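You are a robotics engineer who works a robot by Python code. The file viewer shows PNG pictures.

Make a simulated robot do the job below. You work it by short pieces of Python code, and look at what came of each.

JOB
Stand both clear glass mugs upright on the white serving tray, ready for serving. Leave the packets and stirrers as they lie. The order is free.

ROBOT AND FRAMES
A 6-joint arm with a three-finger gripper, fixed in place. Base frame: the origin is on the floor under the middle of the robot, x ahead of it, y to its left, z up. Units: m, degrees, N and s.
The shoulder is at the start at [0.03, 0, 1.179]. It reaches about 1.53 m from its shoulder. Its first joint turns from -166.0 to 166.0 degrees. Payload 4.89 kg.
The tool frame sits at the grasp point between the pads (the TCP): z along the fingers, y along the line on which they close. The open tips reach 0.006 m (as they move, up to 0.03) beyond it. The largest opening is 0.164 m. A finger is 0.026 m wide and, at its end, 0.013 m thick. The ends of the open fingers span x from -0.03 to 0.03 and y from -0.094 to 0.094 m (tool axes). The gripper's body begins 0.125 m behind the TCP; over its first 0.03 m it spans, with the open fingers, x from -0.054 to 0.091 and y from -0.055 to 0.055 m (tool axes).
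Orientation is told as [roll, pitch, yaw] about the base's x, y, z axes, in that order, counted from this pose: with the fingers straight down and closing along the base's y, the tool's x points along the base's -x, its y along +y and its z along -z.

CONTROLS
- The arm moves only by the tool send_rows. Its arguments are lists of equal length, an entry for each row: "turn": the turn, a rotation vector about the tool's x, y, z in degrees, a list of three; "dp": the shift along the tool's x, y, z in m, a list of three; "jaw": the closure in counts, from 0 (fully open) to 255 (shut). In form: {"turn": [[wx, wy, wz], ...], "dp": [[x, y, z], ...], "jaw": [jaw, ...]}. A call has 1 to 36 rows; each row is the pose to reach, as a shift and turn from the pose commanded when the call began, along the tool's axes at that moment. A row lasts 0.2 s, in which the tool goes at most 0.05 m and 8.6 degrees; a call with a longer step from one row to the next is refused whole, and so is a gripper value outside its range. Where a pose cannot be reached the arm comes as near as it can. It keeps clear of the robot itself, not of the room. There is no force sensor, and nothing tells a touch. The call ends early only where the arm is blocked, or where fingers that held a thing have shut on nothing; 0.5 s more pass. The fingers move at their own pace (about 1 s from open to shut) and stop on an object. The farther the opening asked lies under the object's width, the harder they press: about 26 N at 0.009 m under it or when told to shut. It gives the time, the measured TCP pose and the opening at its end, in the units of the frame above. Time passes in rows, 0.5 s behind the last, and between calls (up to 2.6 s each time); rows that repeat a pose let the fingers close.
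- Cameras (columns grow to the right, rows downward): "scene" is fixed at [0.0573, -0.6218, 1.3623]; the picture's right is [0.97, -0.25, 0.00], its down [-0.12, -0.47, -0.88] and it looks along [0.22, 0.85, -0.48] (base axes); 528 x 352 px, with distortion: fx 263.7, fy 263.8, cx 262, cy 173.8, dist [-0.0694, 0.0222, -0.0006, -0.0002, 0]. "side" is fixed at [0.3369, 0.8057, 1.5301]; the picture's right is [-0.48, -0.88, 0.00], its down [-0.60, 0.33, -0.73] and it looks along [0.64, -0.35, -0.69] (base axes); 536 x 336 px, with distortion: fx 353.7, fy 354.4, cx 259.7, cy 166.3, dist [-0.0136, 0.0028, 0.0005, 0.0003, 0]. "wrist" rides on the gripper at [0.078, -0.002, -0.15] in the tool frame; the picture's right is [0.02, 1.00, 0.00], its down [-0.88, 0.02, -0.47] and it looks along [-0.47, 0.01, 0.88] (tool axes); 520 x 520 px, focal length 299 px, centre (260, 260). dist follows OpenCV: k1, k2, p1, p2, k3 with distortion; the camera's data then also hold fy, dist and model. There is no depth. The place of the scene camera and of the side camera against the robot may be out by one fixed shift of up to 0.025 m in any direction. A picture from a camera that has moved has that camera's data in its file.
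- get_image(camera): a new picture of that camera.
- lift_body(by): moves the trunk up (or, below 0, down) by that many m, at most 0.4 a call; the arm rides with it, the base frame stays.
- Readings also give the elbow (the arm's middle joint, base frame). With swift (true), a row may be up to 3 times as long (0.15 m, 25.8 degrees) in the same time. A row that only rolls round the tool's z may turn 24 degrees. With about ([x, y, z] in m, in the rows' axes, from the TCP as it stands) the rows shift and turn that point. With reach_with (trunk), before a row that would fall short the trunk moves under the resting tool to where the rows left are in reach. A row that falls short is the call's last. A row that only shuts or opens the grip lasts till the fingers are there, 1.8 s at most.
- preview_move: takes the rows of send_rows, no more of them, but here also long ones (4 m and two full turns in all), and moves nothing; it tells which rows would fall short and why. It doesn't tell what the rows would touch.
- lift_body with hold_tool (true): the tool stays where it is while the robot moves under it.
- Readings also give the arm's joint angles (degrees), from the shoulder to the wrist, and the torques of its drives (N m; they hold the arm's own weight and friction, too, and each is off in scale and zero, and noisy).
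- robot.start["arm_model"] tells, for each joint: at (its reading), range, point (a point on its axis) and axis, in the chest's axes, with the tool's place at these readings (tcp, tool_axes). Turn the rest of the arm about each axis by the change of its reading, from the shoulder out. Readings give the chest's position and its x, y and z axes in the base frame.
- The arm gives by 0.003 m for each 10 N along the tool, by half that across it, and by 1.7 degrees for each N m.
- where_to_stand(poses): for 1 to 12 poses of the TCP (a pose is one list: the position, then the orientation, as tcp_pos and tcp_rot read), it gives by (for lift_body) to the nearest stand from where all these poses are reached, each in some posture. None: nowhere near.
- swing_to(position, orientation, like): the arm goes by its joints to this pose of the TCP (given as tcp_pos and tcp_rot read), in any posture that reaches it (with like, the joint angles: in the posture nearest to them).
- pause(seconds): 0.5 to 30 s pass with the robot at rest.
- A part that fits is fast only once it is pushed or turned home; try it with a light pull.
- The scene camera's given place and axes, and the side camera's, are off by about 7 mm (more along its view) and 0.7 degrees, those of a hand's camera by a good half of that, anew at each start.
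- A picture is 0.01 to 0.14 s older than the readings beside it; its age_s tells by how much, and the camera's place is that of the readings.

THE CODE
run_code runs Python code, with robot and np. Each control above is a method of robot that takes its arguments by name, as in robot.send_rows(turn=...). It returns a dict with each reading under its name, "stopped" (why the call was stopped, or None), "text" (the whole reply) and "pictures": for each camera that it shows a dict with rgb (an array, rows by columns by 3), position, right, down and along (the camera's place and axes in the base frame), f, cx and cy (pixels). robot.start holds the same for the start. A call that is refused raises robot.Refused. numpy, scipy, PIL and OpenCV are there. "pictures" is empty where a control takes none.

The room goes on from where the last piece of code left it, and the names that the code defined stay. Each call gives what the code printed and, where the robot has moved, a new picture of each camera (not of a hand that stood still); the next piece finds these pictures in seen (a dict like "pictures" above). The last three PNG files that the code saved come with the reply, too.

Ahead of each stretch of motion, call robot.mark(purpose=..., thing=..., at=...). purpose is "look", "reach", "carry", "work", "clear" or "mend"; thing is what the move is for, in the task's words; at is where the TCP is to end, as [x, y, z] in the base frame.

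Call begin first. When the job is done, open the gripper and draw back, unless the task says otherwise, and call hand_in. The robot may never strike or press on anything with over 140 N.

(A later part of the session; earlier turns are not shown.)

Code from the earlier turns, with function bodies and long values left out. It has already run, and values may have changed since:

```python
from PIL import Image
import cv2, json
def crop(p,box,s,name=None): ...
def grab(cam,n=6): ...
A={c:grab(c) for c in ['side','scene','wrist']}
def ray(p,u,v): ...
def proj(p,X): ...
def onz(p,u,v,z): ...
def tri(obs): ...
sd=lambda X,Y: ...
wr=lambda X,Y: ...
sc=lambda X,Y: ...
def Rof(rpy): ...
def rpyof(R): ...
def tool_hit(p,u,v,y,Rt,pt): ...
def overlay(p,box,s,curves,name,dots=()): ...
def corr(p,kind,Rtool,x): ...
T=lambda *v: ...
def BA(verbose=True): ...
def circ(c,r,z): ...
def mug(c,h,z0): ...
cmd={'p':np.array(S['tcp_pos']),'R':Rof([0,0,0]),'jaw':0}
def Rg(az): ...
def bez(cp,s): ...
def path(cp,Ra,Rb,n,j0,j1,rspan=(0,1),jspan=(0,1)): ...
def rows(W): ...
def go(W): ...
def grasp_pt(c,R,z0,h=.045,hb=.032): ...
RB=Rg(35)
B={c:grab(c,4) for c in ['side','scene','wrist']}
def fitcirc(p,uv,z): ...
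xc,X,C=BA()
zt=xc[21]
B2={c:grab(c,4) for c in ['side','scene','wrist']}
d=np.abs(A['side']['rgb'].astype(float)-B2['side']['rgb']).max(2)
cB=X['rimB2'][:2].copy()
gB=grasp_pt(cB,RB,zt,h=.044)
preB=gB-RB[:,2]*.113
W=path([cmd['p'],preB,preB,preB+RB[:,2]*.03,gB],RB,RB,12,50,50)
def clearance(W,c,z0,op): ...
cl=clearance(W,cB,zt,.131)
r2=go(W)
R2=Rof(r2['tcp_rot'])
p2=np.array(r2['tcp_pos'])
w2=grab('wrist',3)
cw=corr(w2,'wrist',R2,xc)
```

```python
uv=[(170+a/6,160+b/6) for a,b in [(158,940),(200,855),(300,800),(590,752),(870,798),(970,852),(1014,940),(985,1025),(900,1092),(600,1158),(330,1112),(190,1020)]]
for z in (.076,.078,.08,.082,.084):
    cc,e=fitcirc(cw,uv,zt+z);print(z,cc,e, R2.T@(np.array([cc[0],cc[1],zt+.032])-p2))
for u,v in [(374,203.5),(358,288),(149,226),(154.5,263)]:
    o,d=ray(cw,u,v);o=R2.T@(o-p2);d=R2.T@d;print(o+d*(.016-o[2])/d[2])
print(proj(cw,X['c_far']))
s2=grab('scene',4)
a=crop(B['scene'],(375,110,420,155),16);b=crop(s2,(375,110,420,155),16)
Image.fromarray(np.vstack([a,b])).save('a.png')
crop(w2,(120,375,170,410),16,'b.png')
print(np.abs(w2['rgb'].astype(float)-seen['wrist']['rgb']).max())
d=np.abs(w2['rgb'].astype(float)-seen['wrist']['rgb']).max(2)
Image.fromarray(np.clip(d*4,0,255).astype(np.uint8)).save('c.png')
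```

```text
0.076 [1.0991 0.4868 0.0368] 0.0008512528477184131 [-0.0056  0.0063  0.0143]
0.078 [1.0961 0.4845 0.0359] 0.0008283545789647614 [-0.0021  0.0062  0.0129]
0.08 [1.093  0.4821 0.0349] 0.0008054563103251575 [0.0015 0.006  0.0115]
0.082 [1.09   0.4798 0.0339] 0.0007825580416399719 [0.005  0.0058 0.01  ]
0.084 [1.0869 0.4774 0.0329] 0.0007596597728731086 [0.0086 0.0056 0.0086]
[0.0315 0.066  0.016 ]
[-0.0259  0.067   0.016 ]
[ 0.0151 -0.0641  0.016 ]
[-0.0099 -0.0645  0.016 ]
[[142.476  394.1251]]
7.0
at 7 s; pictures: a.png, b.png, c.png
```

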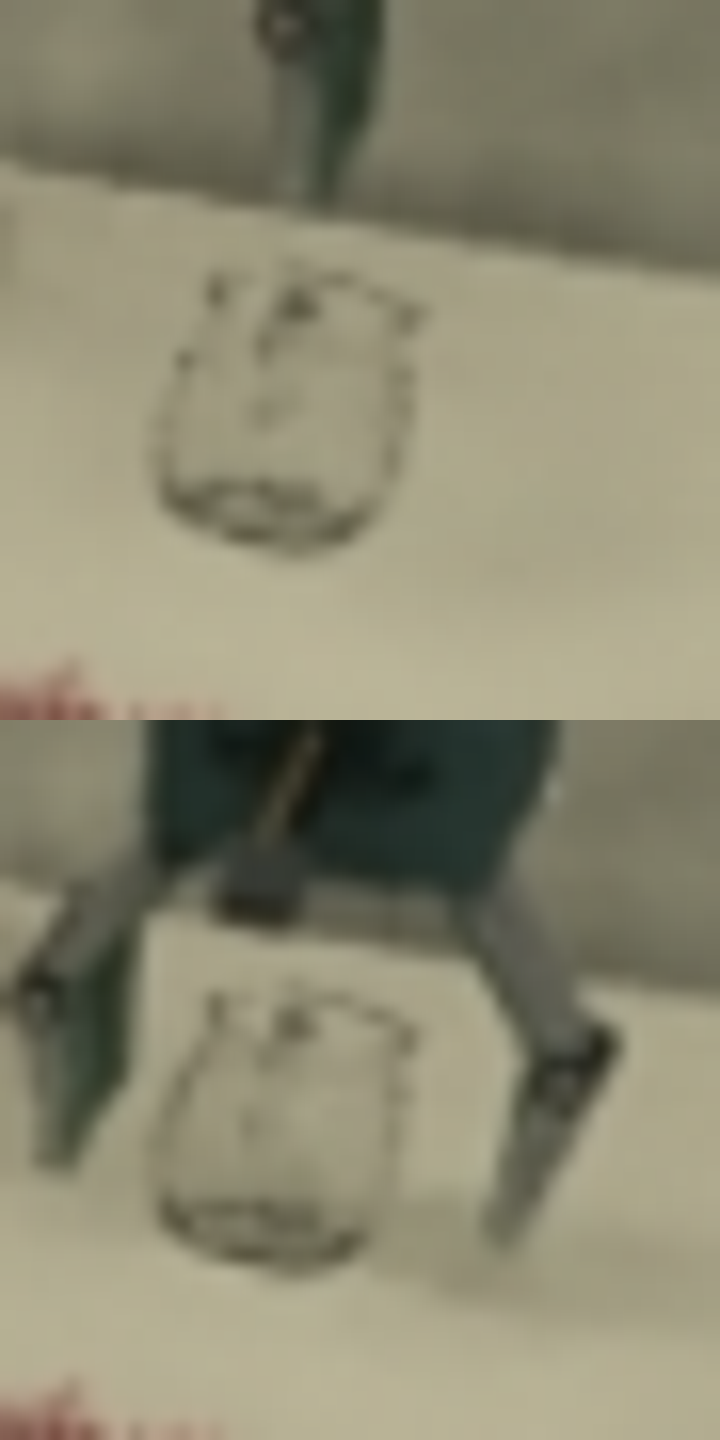

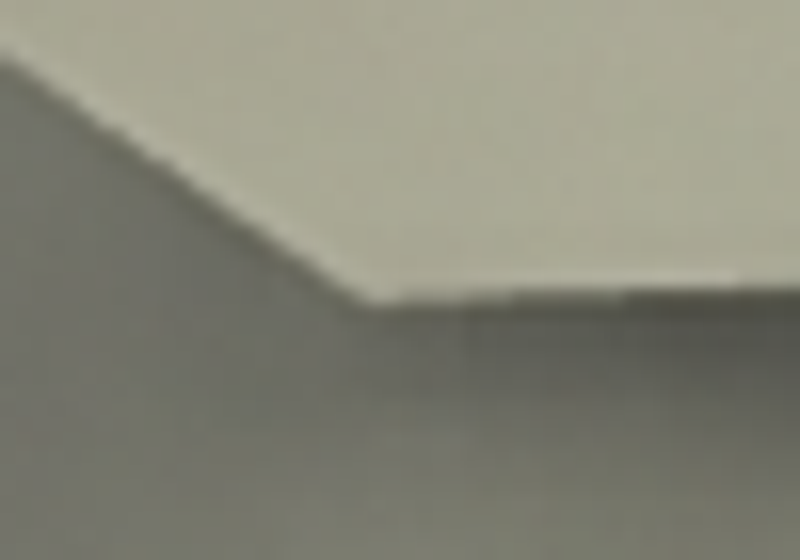

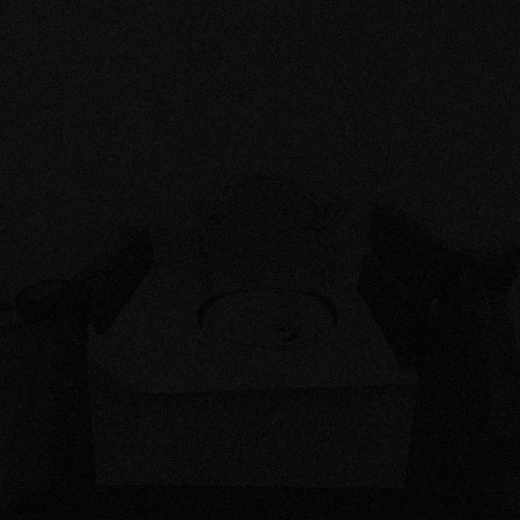

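```python
g2=cmd['p']+RB[:,1]*.005
robot.mark(purpose='reach',thing='clear glass mug nearer the tray',at=g2.tolist())
W=[(cmd['p']+RB[:,1]*.005*f,RB,j) for f,j in [(.4,80),(.8,108),(1,128),(1,146)]]
r3=go(W)
```

```text
t: 8.5
tcp_pos: [1.0898, 0.4802, 0.8631]
tcp_rot: [0.1, -22.0, 35.1]
opening: 0.0797
joint angles: [-23.2, 60.9, 0.0, 127.1, 4.8, 68.4, -12.9]
joint torques: [-0.37, -65.75, -1.94, -24.11, 0.4, -0.81, 0.12]
elbow: [0.5054, 0.2035, 1.4687]
joints allow a turn about the tool's z of: [180.0, -160.0]
trunk travel left (down, up): [-0.226, 0.164]
chest position: [-0.0017, 0.0002, 1.1788]
chest axes: [[1.0, 0.0, 0.0], [0.0, 1.0, 0.0], [0.0, 0.0, 1.0]] 
stopped None cmd [1.0914 0.4789 0.8634] [  0. -22.  35.]
at 9 s; pictures: scene, wrist, side
```

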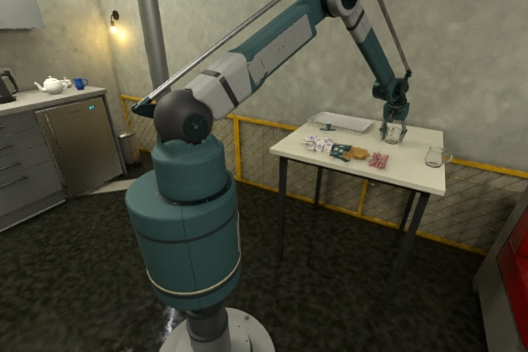

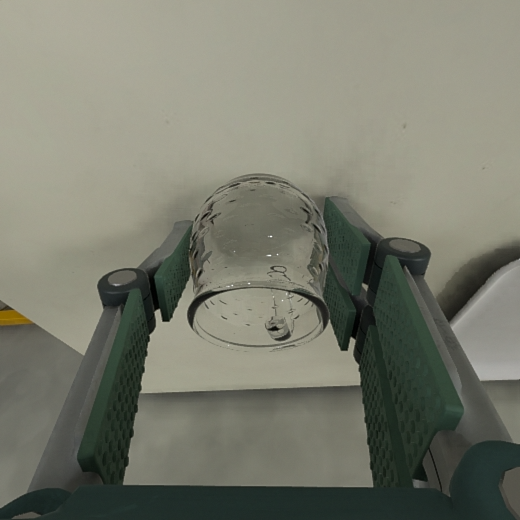

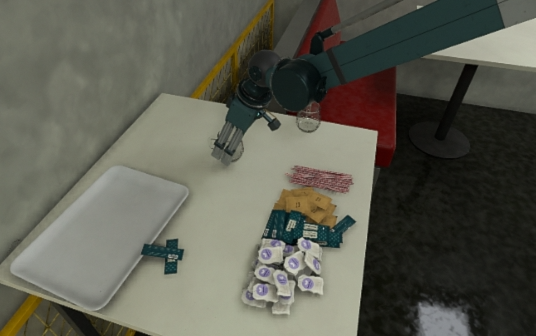

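```python
w3=grab('wrist',3);R3=Rof(r3['tcp_rot']);p3=np.array(r3['tcp_pos'])
tc=[]
for a,b in zip([(455,372),(770,475),(385,978),(25,800)],[(800,177),(722,254),(325,172),(440,113)]):
    t_=tri([(C['side'],*sd(*a)[1:]),(C['scene'],*sc(*b)[1:])]);print(t_);tc.append(t_[0])
tc=np.array(tc);tcen=tc.mean(0)[:2];ul=(tc[2]+tc[3]-tc[0]-tc[1])[:2];ul/=np.linalg.norm(ul);us=np.array([ul[1],-ul[0]])
print(tcen,ul,np.degrees(np.arctan2(us[1],us[0])))
s1=tcen+ul*.068;s2_=tcen-ul*.068;print(s1,s2_)
q=dict(C['side']);q['rgb']=np.clip((A['side']['rgb'].astype(float)-110)*4,0,255).astype(np.uint8)
overlay(q,(0,150,200,320),7,[circ(s,r_,zt+.005) for s in (s1,s2_) for r_ in (.03,.075)],'a.png')
```

```text
(array([1.2099, 0.8026, 0.8388]), [np.float64(0.00012019156697480517), np.float64(0.00012019156697469875)])
(array([1.0097, 0.6352, 0.8357]), [np.float64(0.003300190422126697), np.float64(0.0033001904221264568)])
(array([0.774 , 0.9313, 0.8358]), [np.float64(0.0011946787910023901), np.float64(0.0011946787910025436)])
(array([0.9729, 1.0895, 0.8363]), [np.float64(0.0008282062945568676), np.float64(0.0008282062945567654)])
[0.9916 0.8647] [-0.6298  0.7768] 39.03591948249456
[0.9488 0.9175] [1.0345 0.8118]
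at 9 s; pictures: a.png
```

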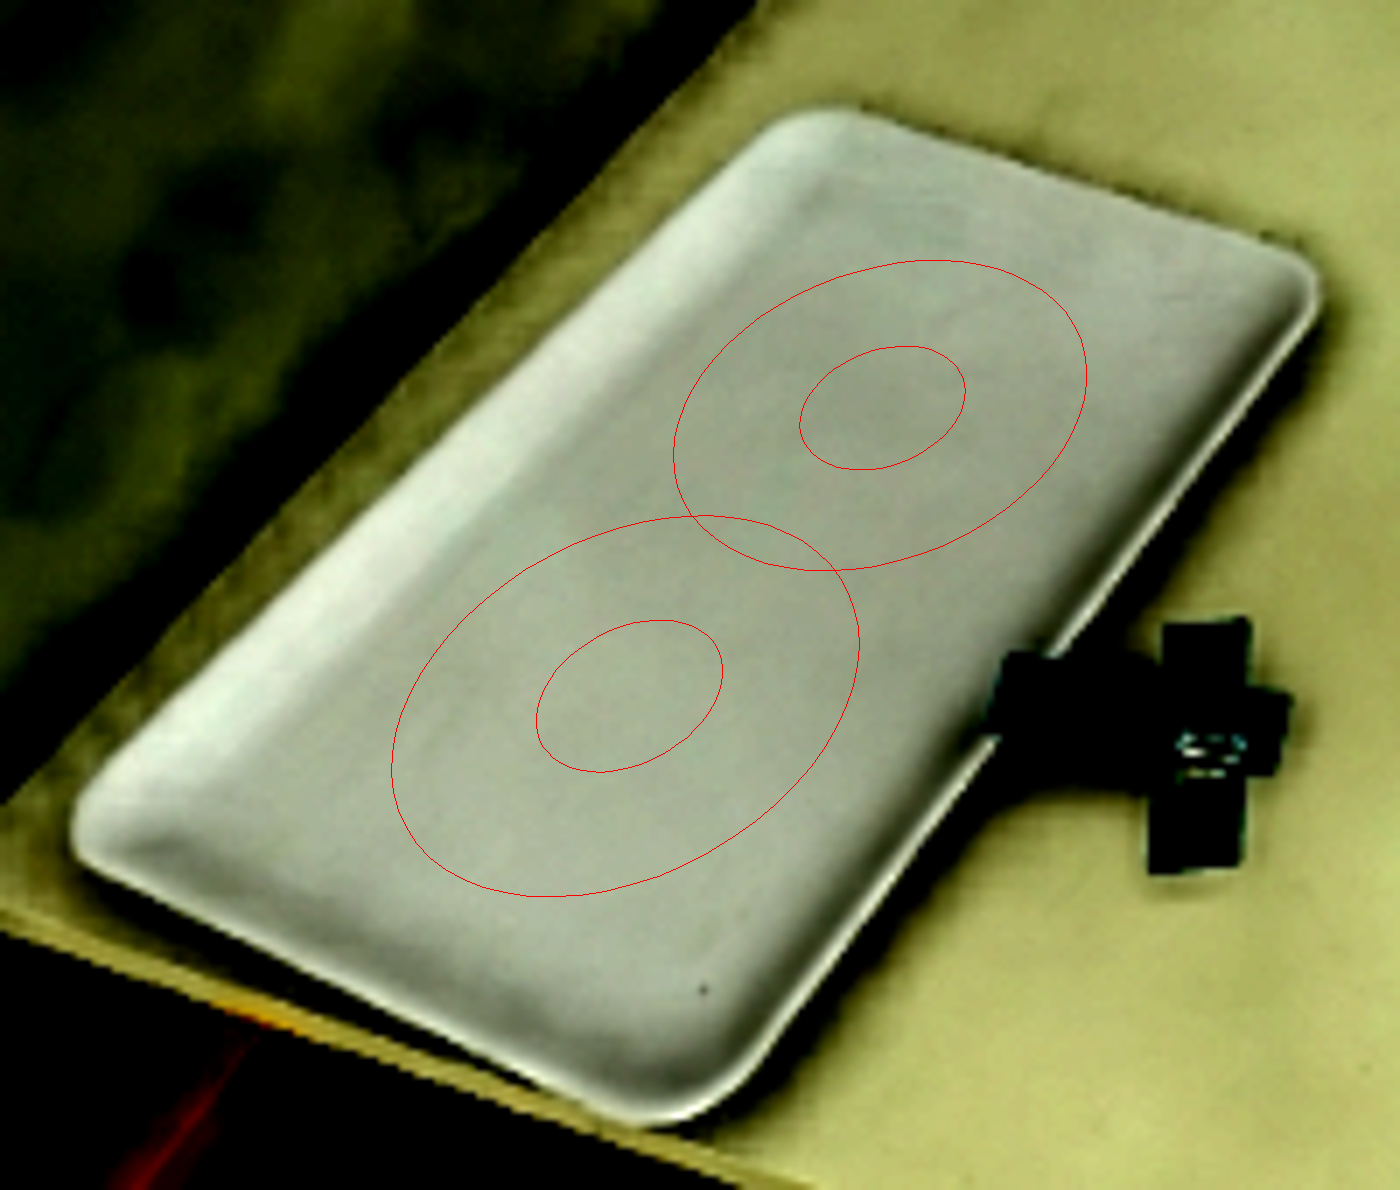

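```python
s1=tcen+ul*.068-us*.008;s2_=tcen-ul*.068-us*.008
RT=Rg(37)
pl1=grasp_pt(s1,RT,zt,h=.044)+[0,0,.004]
up=np.array([0,0,1.])
W=path([cmd['p'],cmd['p']+up*.14,pl1+up*.15,pl1+up*.025],RB,RT,22,146,146,rspan=(.1,.9))
print(np.array([w[0] for w in W]))
robot.mark(purpose='carry',thing='clear glass mug to the white serving tray',at=pl1.tolist())
r4=go(W)
```

```text
[[1.0914 0.4789 0.8662]
 [1.0911 0.4798 0.8743]
 [1.0898 0.4833 0.8872]
 [1.0867 0.492  0.9031]
 [1.0814 0.5071 0.9197]
 [1.0739 0.5282 0.935 ]
 [1.0646 0.5544 0.9483]
 [1.0539 0.5846 0.9592]
 [1.0422 0.6176 0.9676]
 [1.0298 0.6527 0.9736]
 [1.017  0.6887 0.977 ]
 [1.0042 0.7249 0.9779]
 [0.9916 0.7603 0.9763]
 [0.9796 0.7941 0.9722]
 [0.9686 0.8253 0.9655]
 [0.9587 0.853  0.9562]
 [0.9506 0.8761 0.9444]
 [0.9444 0.8934 0.9304]
 [0.9407 0.9039 0.9158]
 [0.9391 0.9084 0.9033]
 [0.9388 0.9094 0.8952]
 [0.9387 0.9095 0.8924]]
t: 13.2
tcp_pos: [0.9378, 0.9101, 0.8894]
tcp_rot: [0.0, -22.1, 37.0]
opening: 0.0797
joint angles: [-45.8, 72.0, 0.0, 111.1, -3.5, 68.1, 9.5]
joint torques: [0.27, -73.19, -0.83, -29.36, -0.23, -1.08, 0.3]
elbow: [0.4221, 0.4039, 1.3621]
joints allow a turn about the tool's z of: [160.0, -180.0]
trunk travel left (down, up): [-0.226, 0.164]
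chest position: [-0.0017, 0.0003, 1.1788]
chest axes: [[1.0, 0.0, 0.0], [0.0, 1.0, -0.0001], [0.0, 0.0001, 1.0]] 
stopped None cmd [0.9387 0.9095 0.8924] [ -0. -22.  37.]
at 13 s; pictures: scene, wrist, side
```

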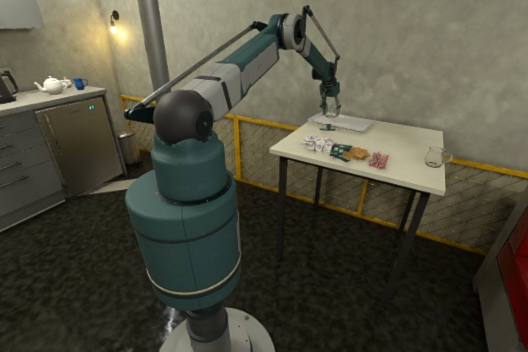

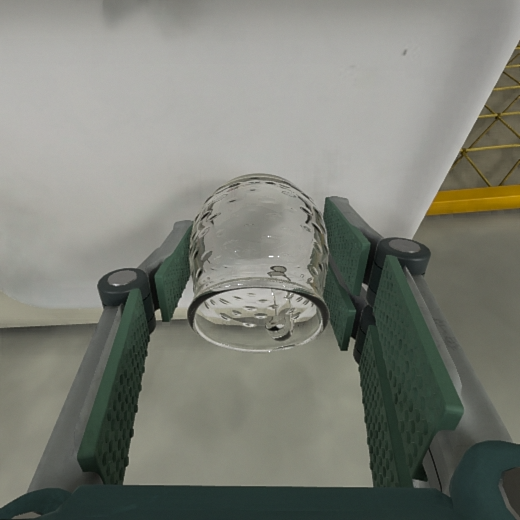

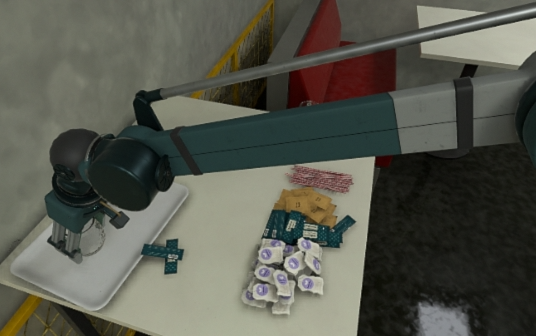

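```python
R4=Rof(r4['tcp_rot']);p4=np.array(r4['tcp_pos'])
D={c:grab(c,4) for c in ['side','scene','wrist']}
print(D['wrist']['position'],seen['wrist']['position'], p4+R4@(R3.T@(w3['position']-p3)))
cw=corr(D['wrist'],'wrist',R4,xc)
print(tri([(cw,404.8,53),(C['side'],703.5/7,150+989.5/7)]))
print(np.degrees(np.arccos(ray(cw,404.8,53)[1]@ray(C['side'],703.5/7,150+989.5/7)[1])))
crop(D['wrist'],(385,35,425,70),16,'a.png')
q=dict(C['side']);q['rgb']=D['side']['rgb']
tips=[p4+R4@np.array(v) for v in [(.03,.052,.027),(-.03,.052,.027)]]
overlay(q,(30,190,130,280),12,mug(s1,55,zt+p4[2]-p3[2]),'b.png',tips)
q=dict(C['scene']);q['rgb']=D['scene']['rgb']
overlay(q,(300,85,380,140),14,[],'c.png',tips)
```

```text
[0.8352 0.8301 0.9993] [0.8352 0.8301 0.9993] [0.8366 0.8288 0.9961]
(array([0.8272, 0.9162, 0.8248]), [np.float64(9.086849282187856e-05), np.float64(9.086849282178068e-05)])
38.69243744386676
at 13 s; pictures: a.png, b.png, c.png
```

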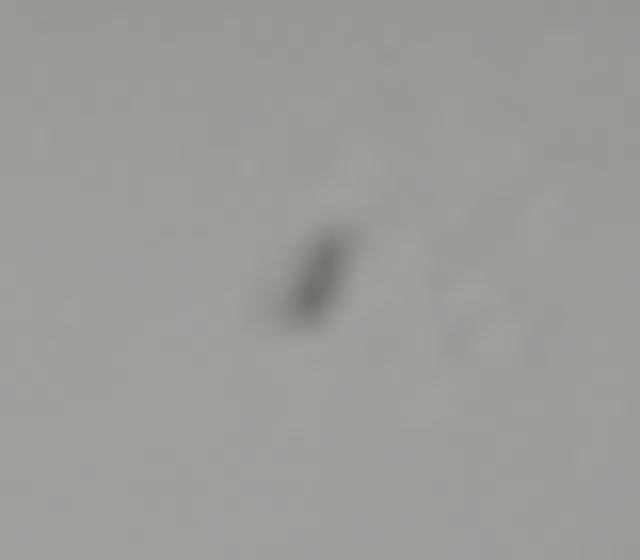

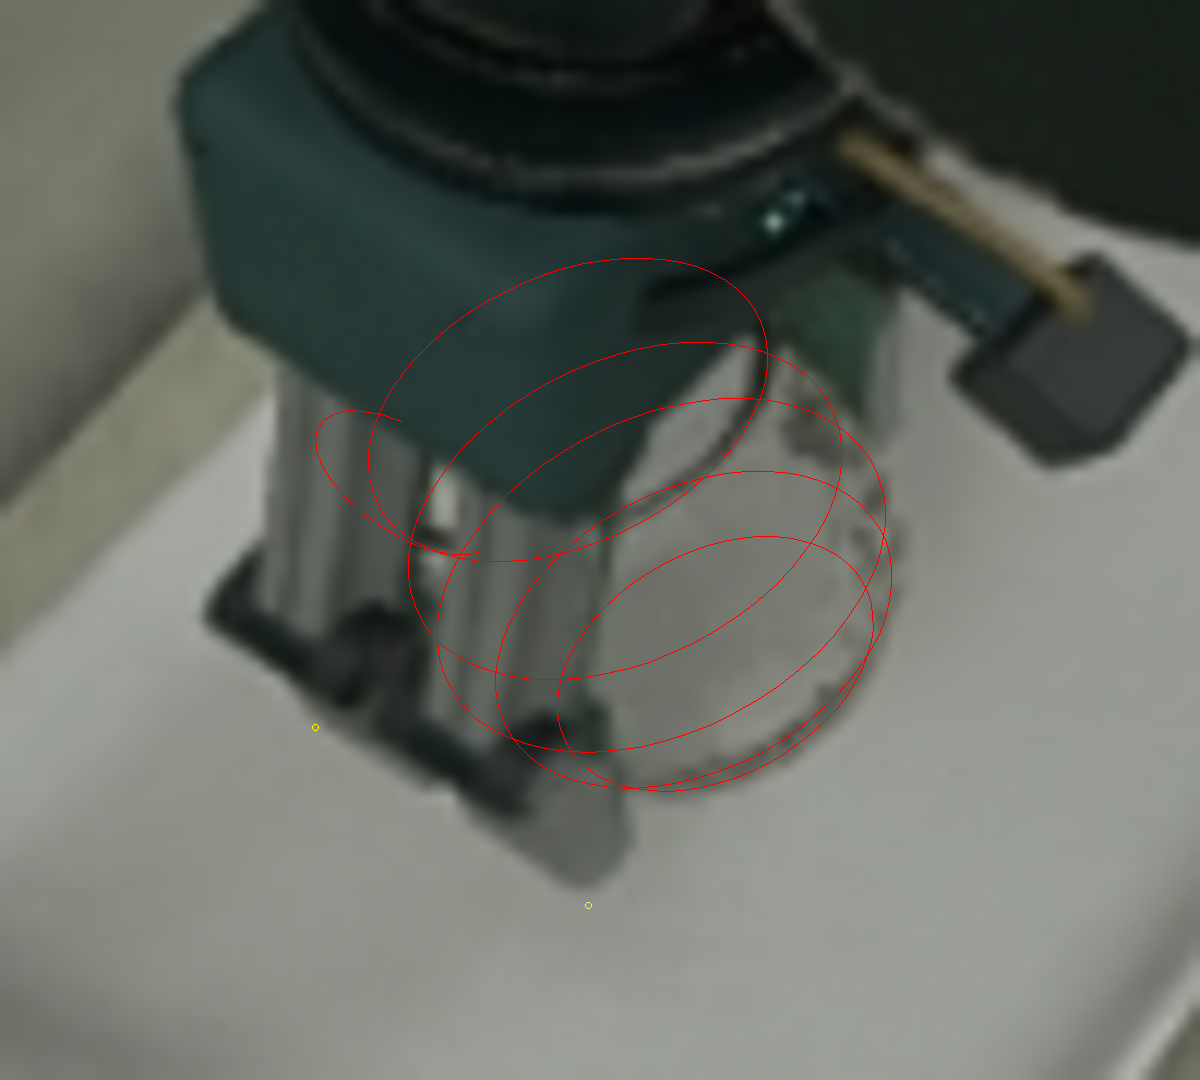

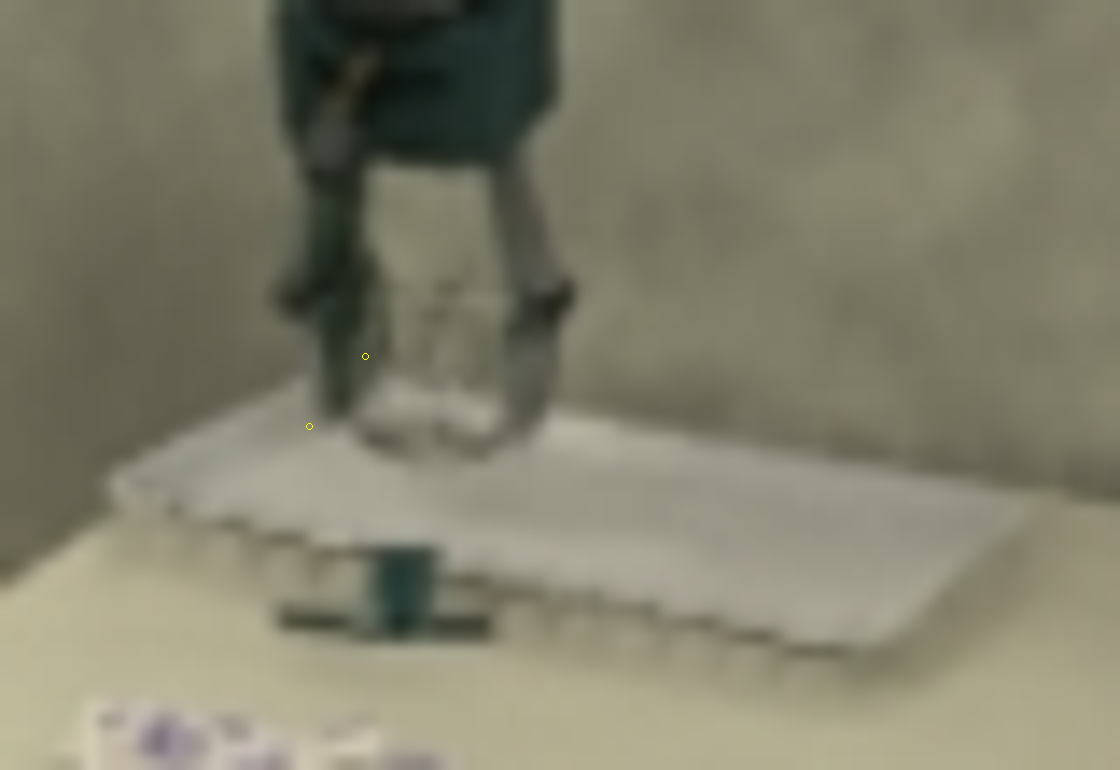

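```python
W=path([cmd['p'],pl1],RT,RT,5,146,146)
robot.mark(purpose='carry',thing='clear glass mug to the white serving tray',at=pl1.tolist())
r5=go(W)
E={c:grab(c,3) for c in ['side','wrist']}
print(E['wrist']['position'])
Image.fromarray(np.hstack([crop(D['wrist'],(160,150,360,370),4),crop(E['wrist'],(160,150,360,370),4)])).save('a.png')
```

```text
t: 14.7
tcp_pos: [0.9378, 0.9097, 0.8654]
tcp_rot: [-0.1, -22.1, 37.0]
opening: 0.0797
joint angles: [-45.8, 73.4, 0.0, 112.3, -3.5, 68.2, 9.5]
joint torques: [0.93, -73.61, -1.74, -29.26, -0.03, -1.03, 0.31]
elbow: [0.4279, 0.4037, 1.3494]
joints allow a turn about the tool's z of: [160.0, -180.0]
trunk travel left (down, up): [-0.226, 0.164]
chest position: [-0.0016, 0.0003, 1.1788]
chest axes: [[1.0, 0.0, -0.0001], [0.0, 1.0, -0.0001], [0.0001, 0.0001, 1.0]] 
stopped None cmd [0.9387 0.9095 0.8674] [ -0. -22.  37.]
[0.8354 0.8295 0.9738]
at 15 s; pictures: scene, wrist, side, a.png
```

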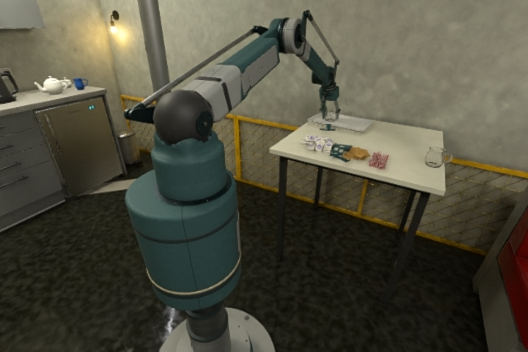

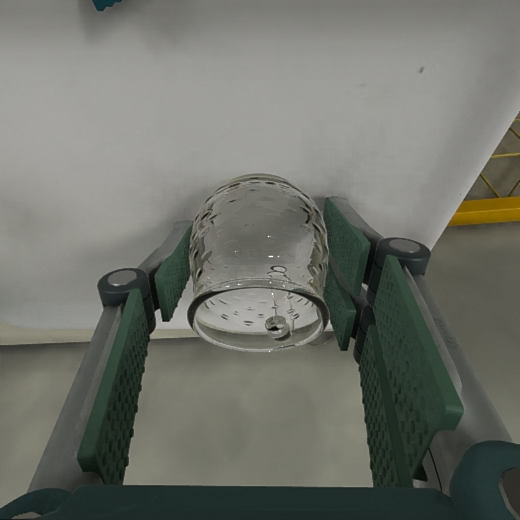

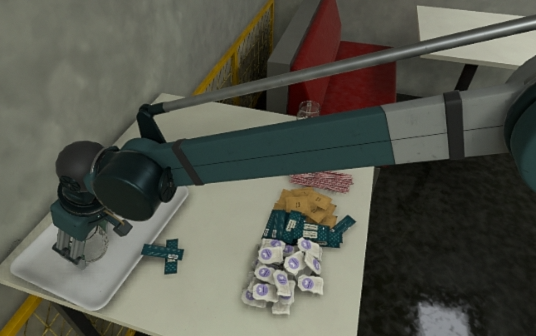

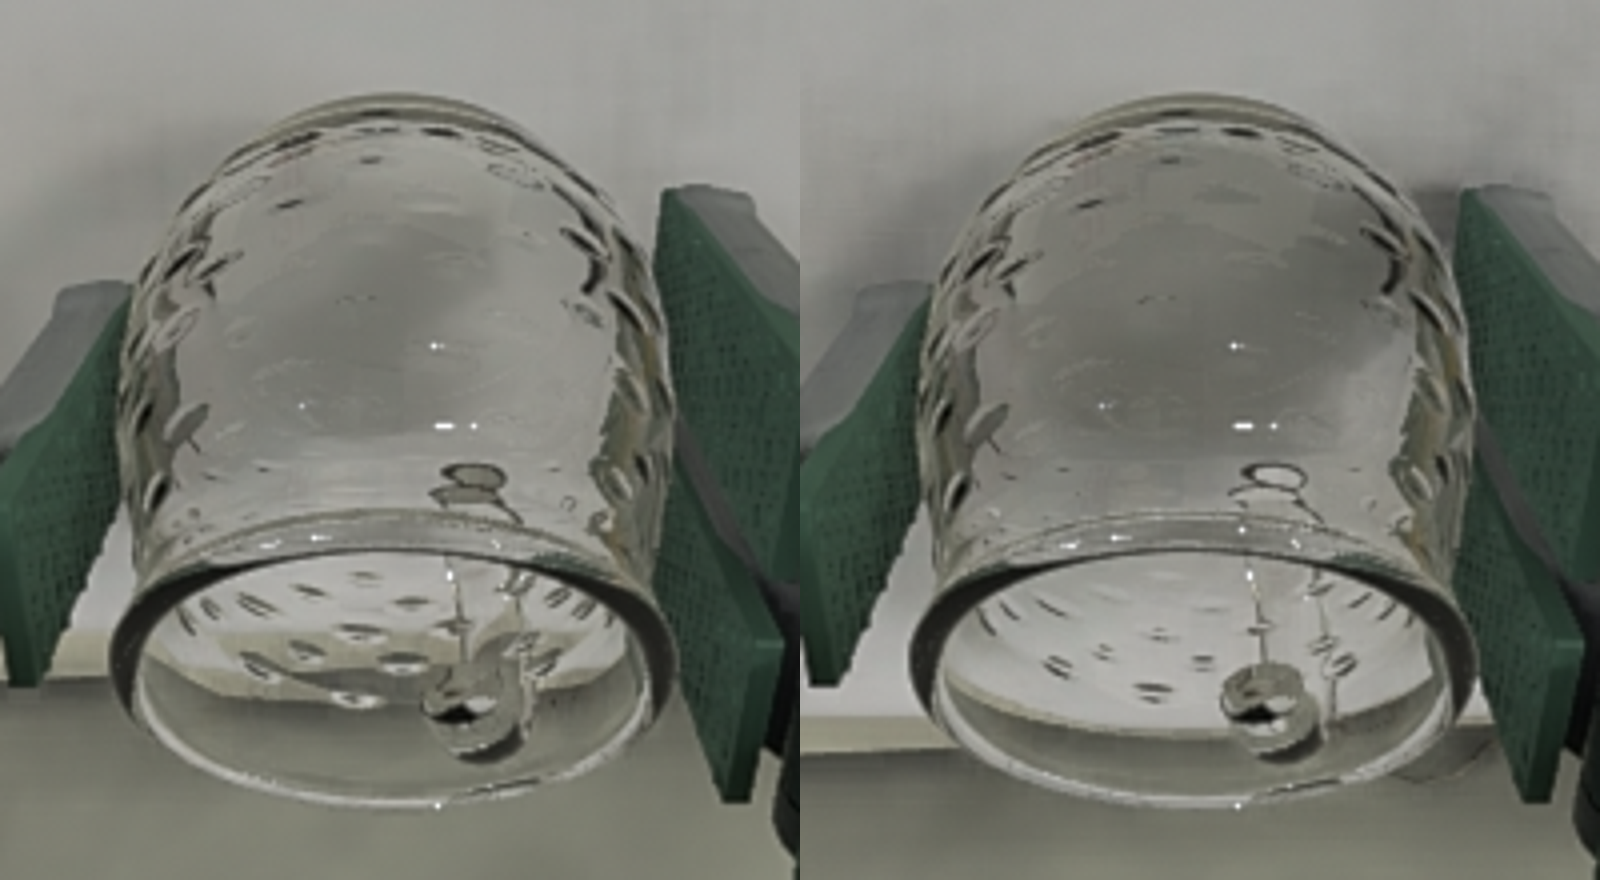

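```python
pl1b=pl1-up*.002
robot.mark(purpose='carry',thing='clear glass mug to the white serving tray',at=pl1b.tolist())
r6=go([(pl1b,RT,146)])
robot.mark(purpose='clear',thing='clear glass mug on the tray',at=pl1b.tolist())
r7=go([(pl1b,RT,120),(pl1b,RT,70)])
```

```text
t: 15.3
tcp_pos: [0.937, 0.9103, 0.8659]
tcp_rot: [-0.1, -22.1, 37.0]
opening: 0.0797
joint angles: [-45.9, 73.4, 0.0, 112.4, -3.5, 68.2, 9.5]
joint torques: [1.1, -72.03, -1.53, -28.29, -0.24, -1.01, 0.08]
elbow: [0.4279, 0.4037, 1.3494]
joints allow a turn about the tool's z of: [160.0, -180.0]
trunk travel left (down, up): [-0.226, 0.164]
chest position: [-0.0017, 0.0002, 1.1788]
chest axes: [[1.0, -0.0001, 0.0], [0.0001, 1.0, 0.0], [0.0, 0.0, 1.0]] 
stopped None cmd [0.9387 0.9095 0.8654] [ -0. -22.  37.]
t: 16.6
tcp_pos: [0.9373, 0.9103, 0.8657]
tcp_rot: [-0.1, -22.1, 37.0]
opening: 0.1187
joint angles: [-45.8, 73.4, 0.0, 112.4, -3.5, 68.2, 9.5]
joint torques: [0.54, -71.56, -1.06, -27.91, -0.16, -0.77, 0.17]
elbow: [0.4279, 0.4037, 1.3494]
joints allow a turn about the tool's z of: [160.0, -180.0]
trunk travel left (down, up): [-0.226, 0.164]
chest position: [-0.0017, 0.0002, 1.1788]
chest axes: [[1.0, 0.0, 0.0], [0.0, 1.0, 0.0], [0.0, 0.0, 1.0]] 
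stopped None cmd [0.9387 0.9095 0.8654] [ -0. -22.  37.]
at 17 s; pictures: scene, wrist, side
```

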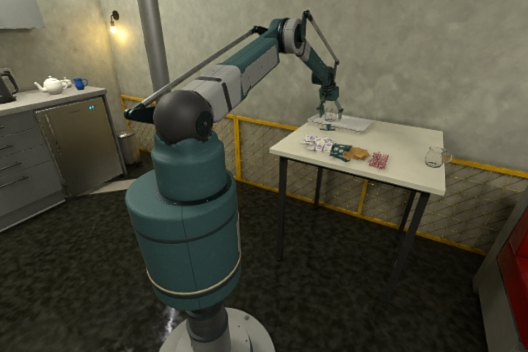

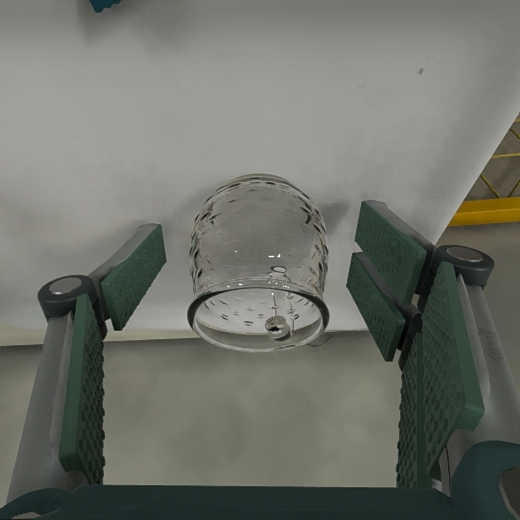

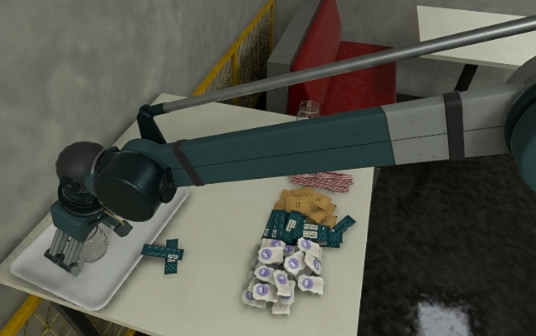

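```python
out1=cmd['p']-RT[:,2]*.105
robot.mark(purpose='clear',thing='clear glass mug on the tray',at=out1.tolist())
go(path([cmd['p'],out1],RT,RT,6,70,70))
cA=X['rimA'][:2].copy();RA=Rg(-12)
gA=grasp_pt(cA,RA,zt,h=.044);preA=gA-RA[:,2]*.11
W=path([cmd['p'],cmd['p']+[0,-.06,.06],preA-RA[:,2]*.11,preA],RT,RA,26,70,50,rspan=(.1,.92),jspan=(.2,.6))
print(clearance(W,s1,zt+.003,.125).min(),clearance(W,cA,zt,.13).min(),np.linalg.norm(np.diff([w[0] for w in W],axis=0),axis=1).max())
robot.mark(purpose='reach',thing='second clear glass mug',at=gA.tolist())
r8=go(W)
```

```text
t: 18.3
tcp_pos: [0.9075, 0.8857, 0.9605]
tcp_rot: [0.0, -22.1, 37.0]
opening: 0.1187
joint angles: [-46.1, 63.4, 0.0, 112.4, -3.6, 68.2, 9.8]
joint torques: [-0.14, -71.06, -0.68, -28.93, -0.19, -0.7, 0.22]
elbow: [0.3986, 0.3823, 1.442]
joints allow a turn about the tool's z of: [160.0, -180.0]
trunk travel left (down, up): [-0.226, 0.164]
chest position: [-0.0016, 0.0003, 1.1788]
chest axes: [[1.0, 0.0, -0.0001], [0.0, 1.0, -0.0001], [0.0001, 0.0001, 1.0]] 
stopped None cmd [0.9073 0.8858 0.9628] [ -0. -22.  37.]
0.05251822280695611 0.05790465432721956 0.04389607699498952
t: 24.0
tcp_pos: [1.0569, 0.2011, 0.9655]
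tcp_rot: [-0.2, -22.1, -11.8]
opening: 0.1318
joint angles: [-13.8, 45.8, 0.0, 129.9, -10.2, 70.2, 27.5]
joint torques: [0.0, -56.27, -1.83, -24.49, -0.35, -0.82, 0.24]
elbow: [0.4427, 0.1011, 1.5915]
joints allow a turn about the tool's z of: [140.0, -200.0]
trunk travel left (down, up): [-0.226, 0.164]
chest position: [-0.0017, 0.0002, 1.1788]
chest axes: [[1.0, 0.0, 0.0], [0.0, 1.0, 0.0], [0.0, 0.0, 1.0]] 
stopped None cmd [1.0561 0.2021 0.9654] [  0. -22. -12.]
at 24 s; pictures: scene, wrist, side
```

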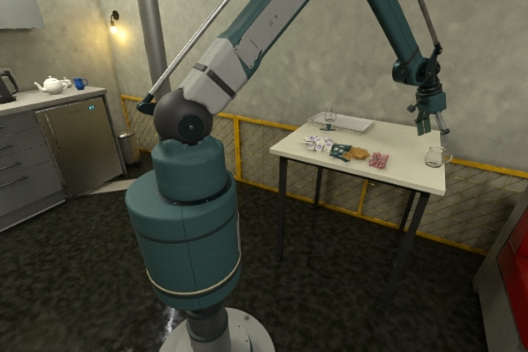

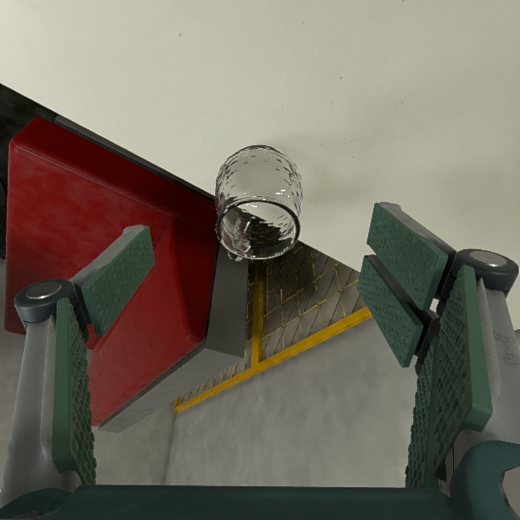

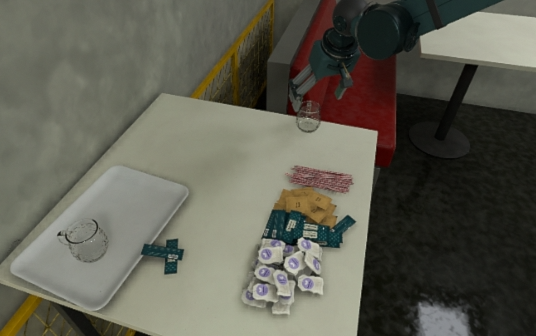

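```python
R8=Rof(r8['tcp_rot']);p8=np.array(r8['tcp_pos'])
w8=grab('wrist',3);cw=corr(w8,'wrist',R8,xc)
print(np.abs(w8['rgb'].astype(float)-seen['wrist']['rgb'])[140:265,210:310].mean())
prof=[(.030,0),(.037,.012),(.0405,.03),(.038,.05),(.0345,.081)]
overlay(cw,(190,130,330,280),8,mug(cA,-37,zt),'a.png')
```

```text
10.044506666666667
at 24 s; pictures: a.png
```

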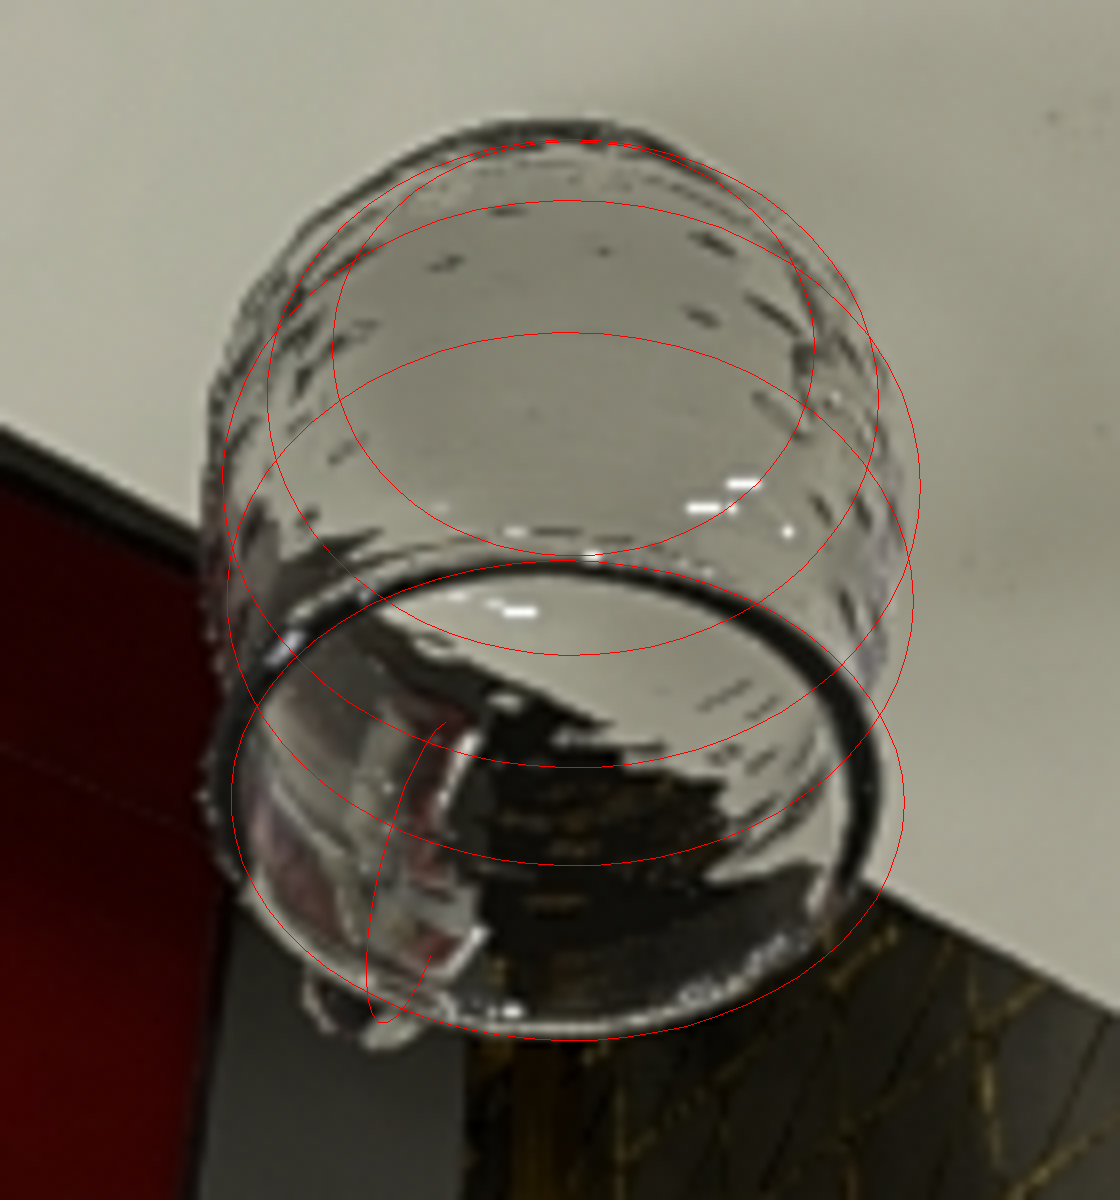

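```python
g1_=cv2.cvtColor(w8['rgb'],cv2.COLOR_RGB2GRAY).astype(np.float32);g0_=cv2.cvtColor(seen['wrist']['rgb'],cv2.COLOR_RGB2GRAY).astype(np.float32)
sm=cv2.phaseCorrelate(g0_[135:199,210:310].copy(),g1_[135:199,210:310].copy(),cv2.createHanningWindow((100,64),cv2.CV_32F))[0]
sb=cv2.phaseCorrelate(g0_[270:400,190:340].copy(),g1_[270:400,190:340].copy(),cv2.createHanningWindow((150,130),cv2.CV_32F))[0]
print('mug shift',sm,'background shift',sb)
assert np.hypot(*sm)<2.5
cA=cA-RA[:2,1]*.002+RA[:2,0]*.001
gA=grasp_pt(cA,RA,zt,h=.044)
robot.mark(purpose='reach',thing='second clear glass mug',at=gA.tolist())
r9=go(path([cmd['p'],gA],RA,RA,8,50,50))
```

```text
mug shift (-0.0043214687919928, 0.006614629476043632) background shift (-0.0012215471479066764, 0.5013567236259746)
t: 25.8
tcp_pos: [1.0962, 0.1922, 0.862]
tcp_rot: [-0.2, -22.1, -11.8]
opening: 0.1318
joint angles: [-12.7, 55.1, 0.0, 134.0, -9.8, 70.0, 26.3]
joint torques: [0.62, -60.74, -1.77, -21.86, -0.39, -0.89, 0.21]
elbow: [0.5019, 0.1077, 1.5196]
joints allow a turn about the tool's z of: [140.0, -190.0]
trunk travel left (down, up): [-0.226, 0.164]
chest position: [-0.0017, 0.0002, 1.1788]
chest axes: [[1.0, 0.0, 0.0], [0.0, 1.0, 0.0], [0.0, 0.0, 1.0]] 
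stopped None cmd [1.0951 0.1917 0.8634] [  0. -22. -12.]
at 26 s; pictures: scene, wrist, side
```

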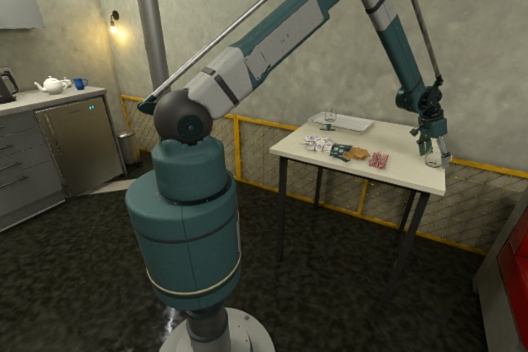

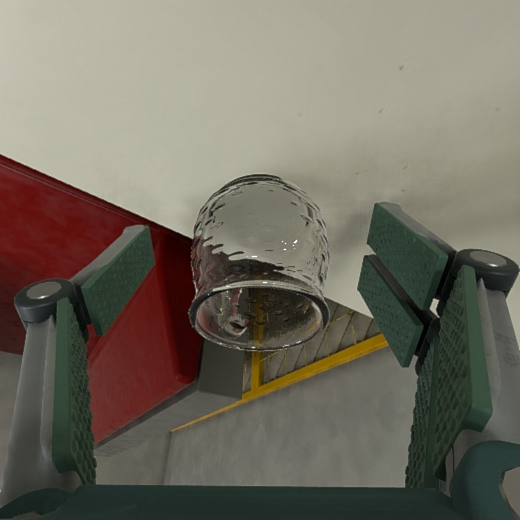

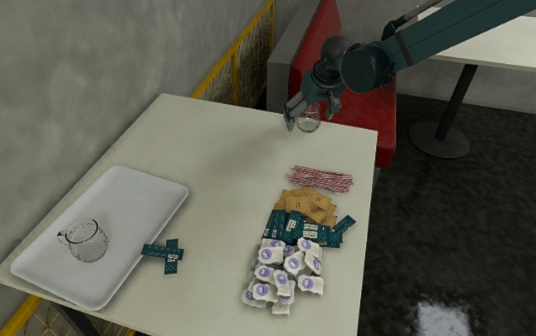

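```python
robot.mark(purpose='reach',thing='second clear glass mug',at=gA.tolist())
r10=go([(gA,RA,j) for j in (80,108,128,146)])
```

```text
t: 27.9
tcp_pos: [1.096, 0.1922, 0.8624]
tcp_rot: [-0.2, -22.2, -11.8]
opening: 0.0784
joint angles: [-12.7, 55.1, 0.0, 134.0, -9.8, 70.0, 26.3]
joint torques: [0.73, -60.63, -1.07, -22.93, -0.49, -0.78, 0.23]
elbow: [0.5048, 0.1085, 1.5208]
joints allow a turn about the tool's z of: [140.0, -190.0]
trunk travel left (down, up): [-0.226, 0.164]
chest position: [-0.0017, 0.0002, 1.1788]
chest axes: [[1.0, 0.0, 0.0], [0.0, 1.0, 0.0], [0.0, 0.0, 1.0]] 
stopped None cmd [1.0951 0.1917 0.8634] [  0. -22. -12.]
at 28 s; pictures: scene, wrist, side
```

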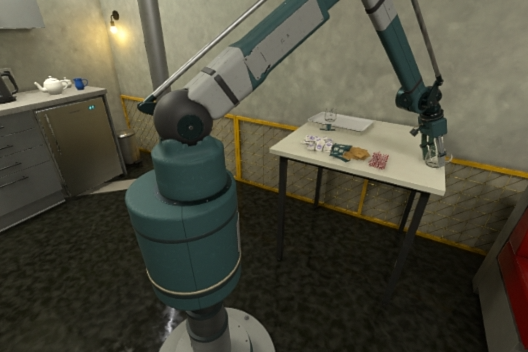

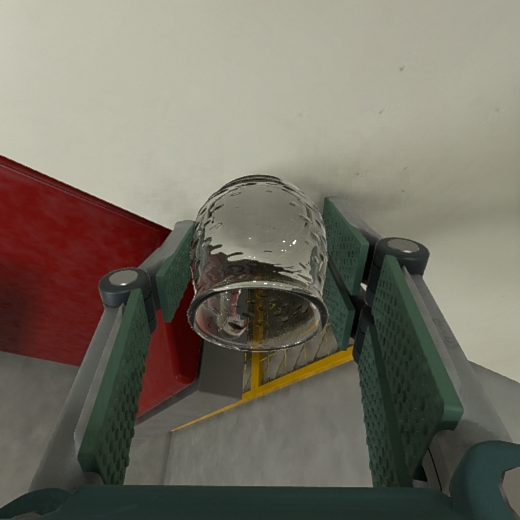

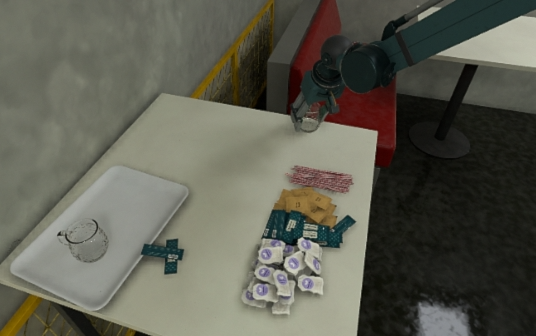

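```python
s2_=tcen-ul*.072-us*.008
RT2=Rg(35)
pl2=grasp_pt(s2_,RT2,zt,h=.044)+up*.002
W=path([cmd['p'],cmd['p']+up*.15,pl2+up*.16,pl2+up*.025],RA,RT2,26,146,146,rspan=(.1,.9))
print(clearance(W,s1,zt+.003,.11).min(),np.linalg.norm(np.diff([w[0] for w in W],axis=0),axis=1).max())
robot.mark(purpose='carry',thing='second clear glass mug to the white serving tray',at=pl2.tolist())
r11=go(W)
```

```text
0.030654708634337176 0.04175258389867458
t: 33.4
tcp_pos: [1.0259, 0.8013, 0.8892]
tcp_rot: [-0.2, -22.2, 34.8]
opening: 0.0784
joint angles: [-39.2, 70.9, 0.0, 112.5, -1.9, 67.9, 4.7]
joint torques: [-0.19, -73.17, -1.58, -28.58, -0.01, -0.98, 0.17]
elbow: [0.4633, 0.3526, 1.3716]
joints allow a turn about the tool's z of: [160.0, -170.0]
trunk travel left (down, up): [-0.226, 0.164]
chest position: [-0.0016, 0.0003, 1.1788]
chest axes: [[1.0, 0.0, -0.0001], [0.0, 1.0, -0.0001], [0.0001, 0.0001, 1.0]] 
stopped None cmd [1.0268 0.8009 0.8904] [  0. -22.  35.]
at 33 s; pictures: scene, wrist, side
```

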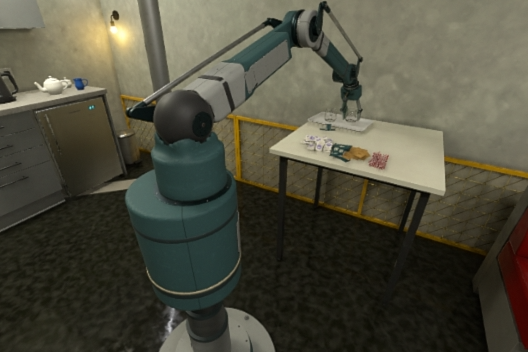

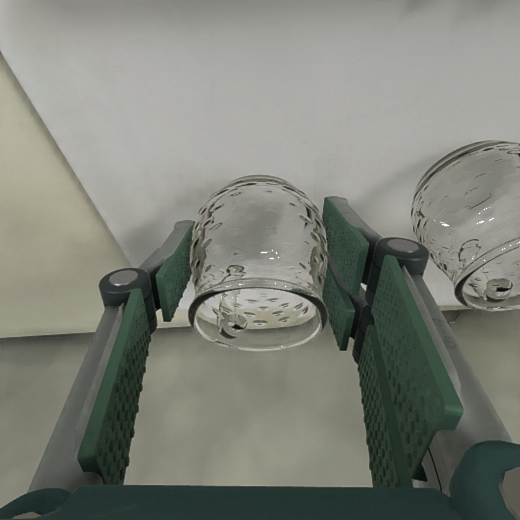

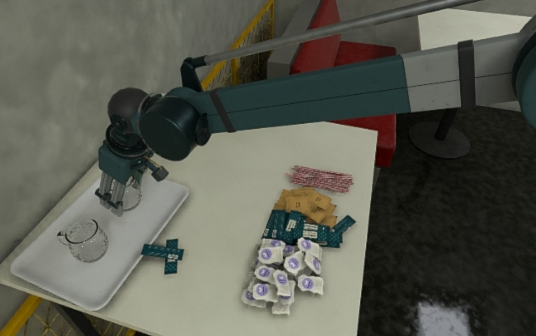

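```python
robot.mark(purpose='carry',thing='second clear glass mug to the white serving tray',at=pl2.tolist())
r12=go(path([cmd['p'],pl2],RT2,RT2,5,146,146))
assert r12['stopped'] is None and r12['tcp_pos'][2]<.8675
robot.mark(purpose='clear',thing='second clear glass mug on the tray',at=pl2.tolist())
r13=go([(pl2,RT2,120),(pl2,RT2,80)])
```

```text
t: 34.7
tcp_pos: [1.0255, 0.7995, 0.8668]
tcp_rot: [-0.2, -22.1, 34.8]
opening: 0.0784
joint angles: [-39.2, 72.2, 0.0, 113.6, -1.9, 68.0, 4.7]
joint torques: [1.95, -71.06, -0.81, -26.21, -0.2, -0.86, 0.2]
elbow: [0.4652, 0.3591, 1.3597]
joints allow a turn about the tool's z of: [160.0, -170.0]
trunk travel left (down, up): [-0.226, 0.164]
chest position: [-0.0018, 0.0002, 1.1789]
chest axes: [[1.0, 0.0, 0.0001], [0.0, 1.0, 0.0], [-0.0001, 0.0, 1.0]] 
stopped None cmd [1.0268 0.8009 0.8654] [ -0. -22.  35.]
t: 36.1
tcp_pos: [1.0263, 0.8001, 0.8651]
tcp_rot: [-0.2, -22.1, 34.8]
opening: 0.1128
joint angles: [-39.2, 72.3, 0.0, 113.7, -1.9, 67.9, 4.7]
joint torques: [0.06, -71.37, -1.09, -27.84, -0.17, -0.78, 0.22]
elbow: [0.4687, 0.3563, 1.359]
joints allow a turn about the tool's z of: [160.0, -170.0]
trunk travel left (down, up): [-0.226, 0.164]
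chest position: [-0.0017, 0.0002, 1.1788]
chest axes: [[1.0, 0.0, 0.0], [0.0, 1.0, 0.0], [0.0, 0.0, 1.0]] 
stopped None cmd [1.0268 0.8009 0.8654] [  0. -22.  35.]
at 36 s; pictures: scene, wrist, side
```

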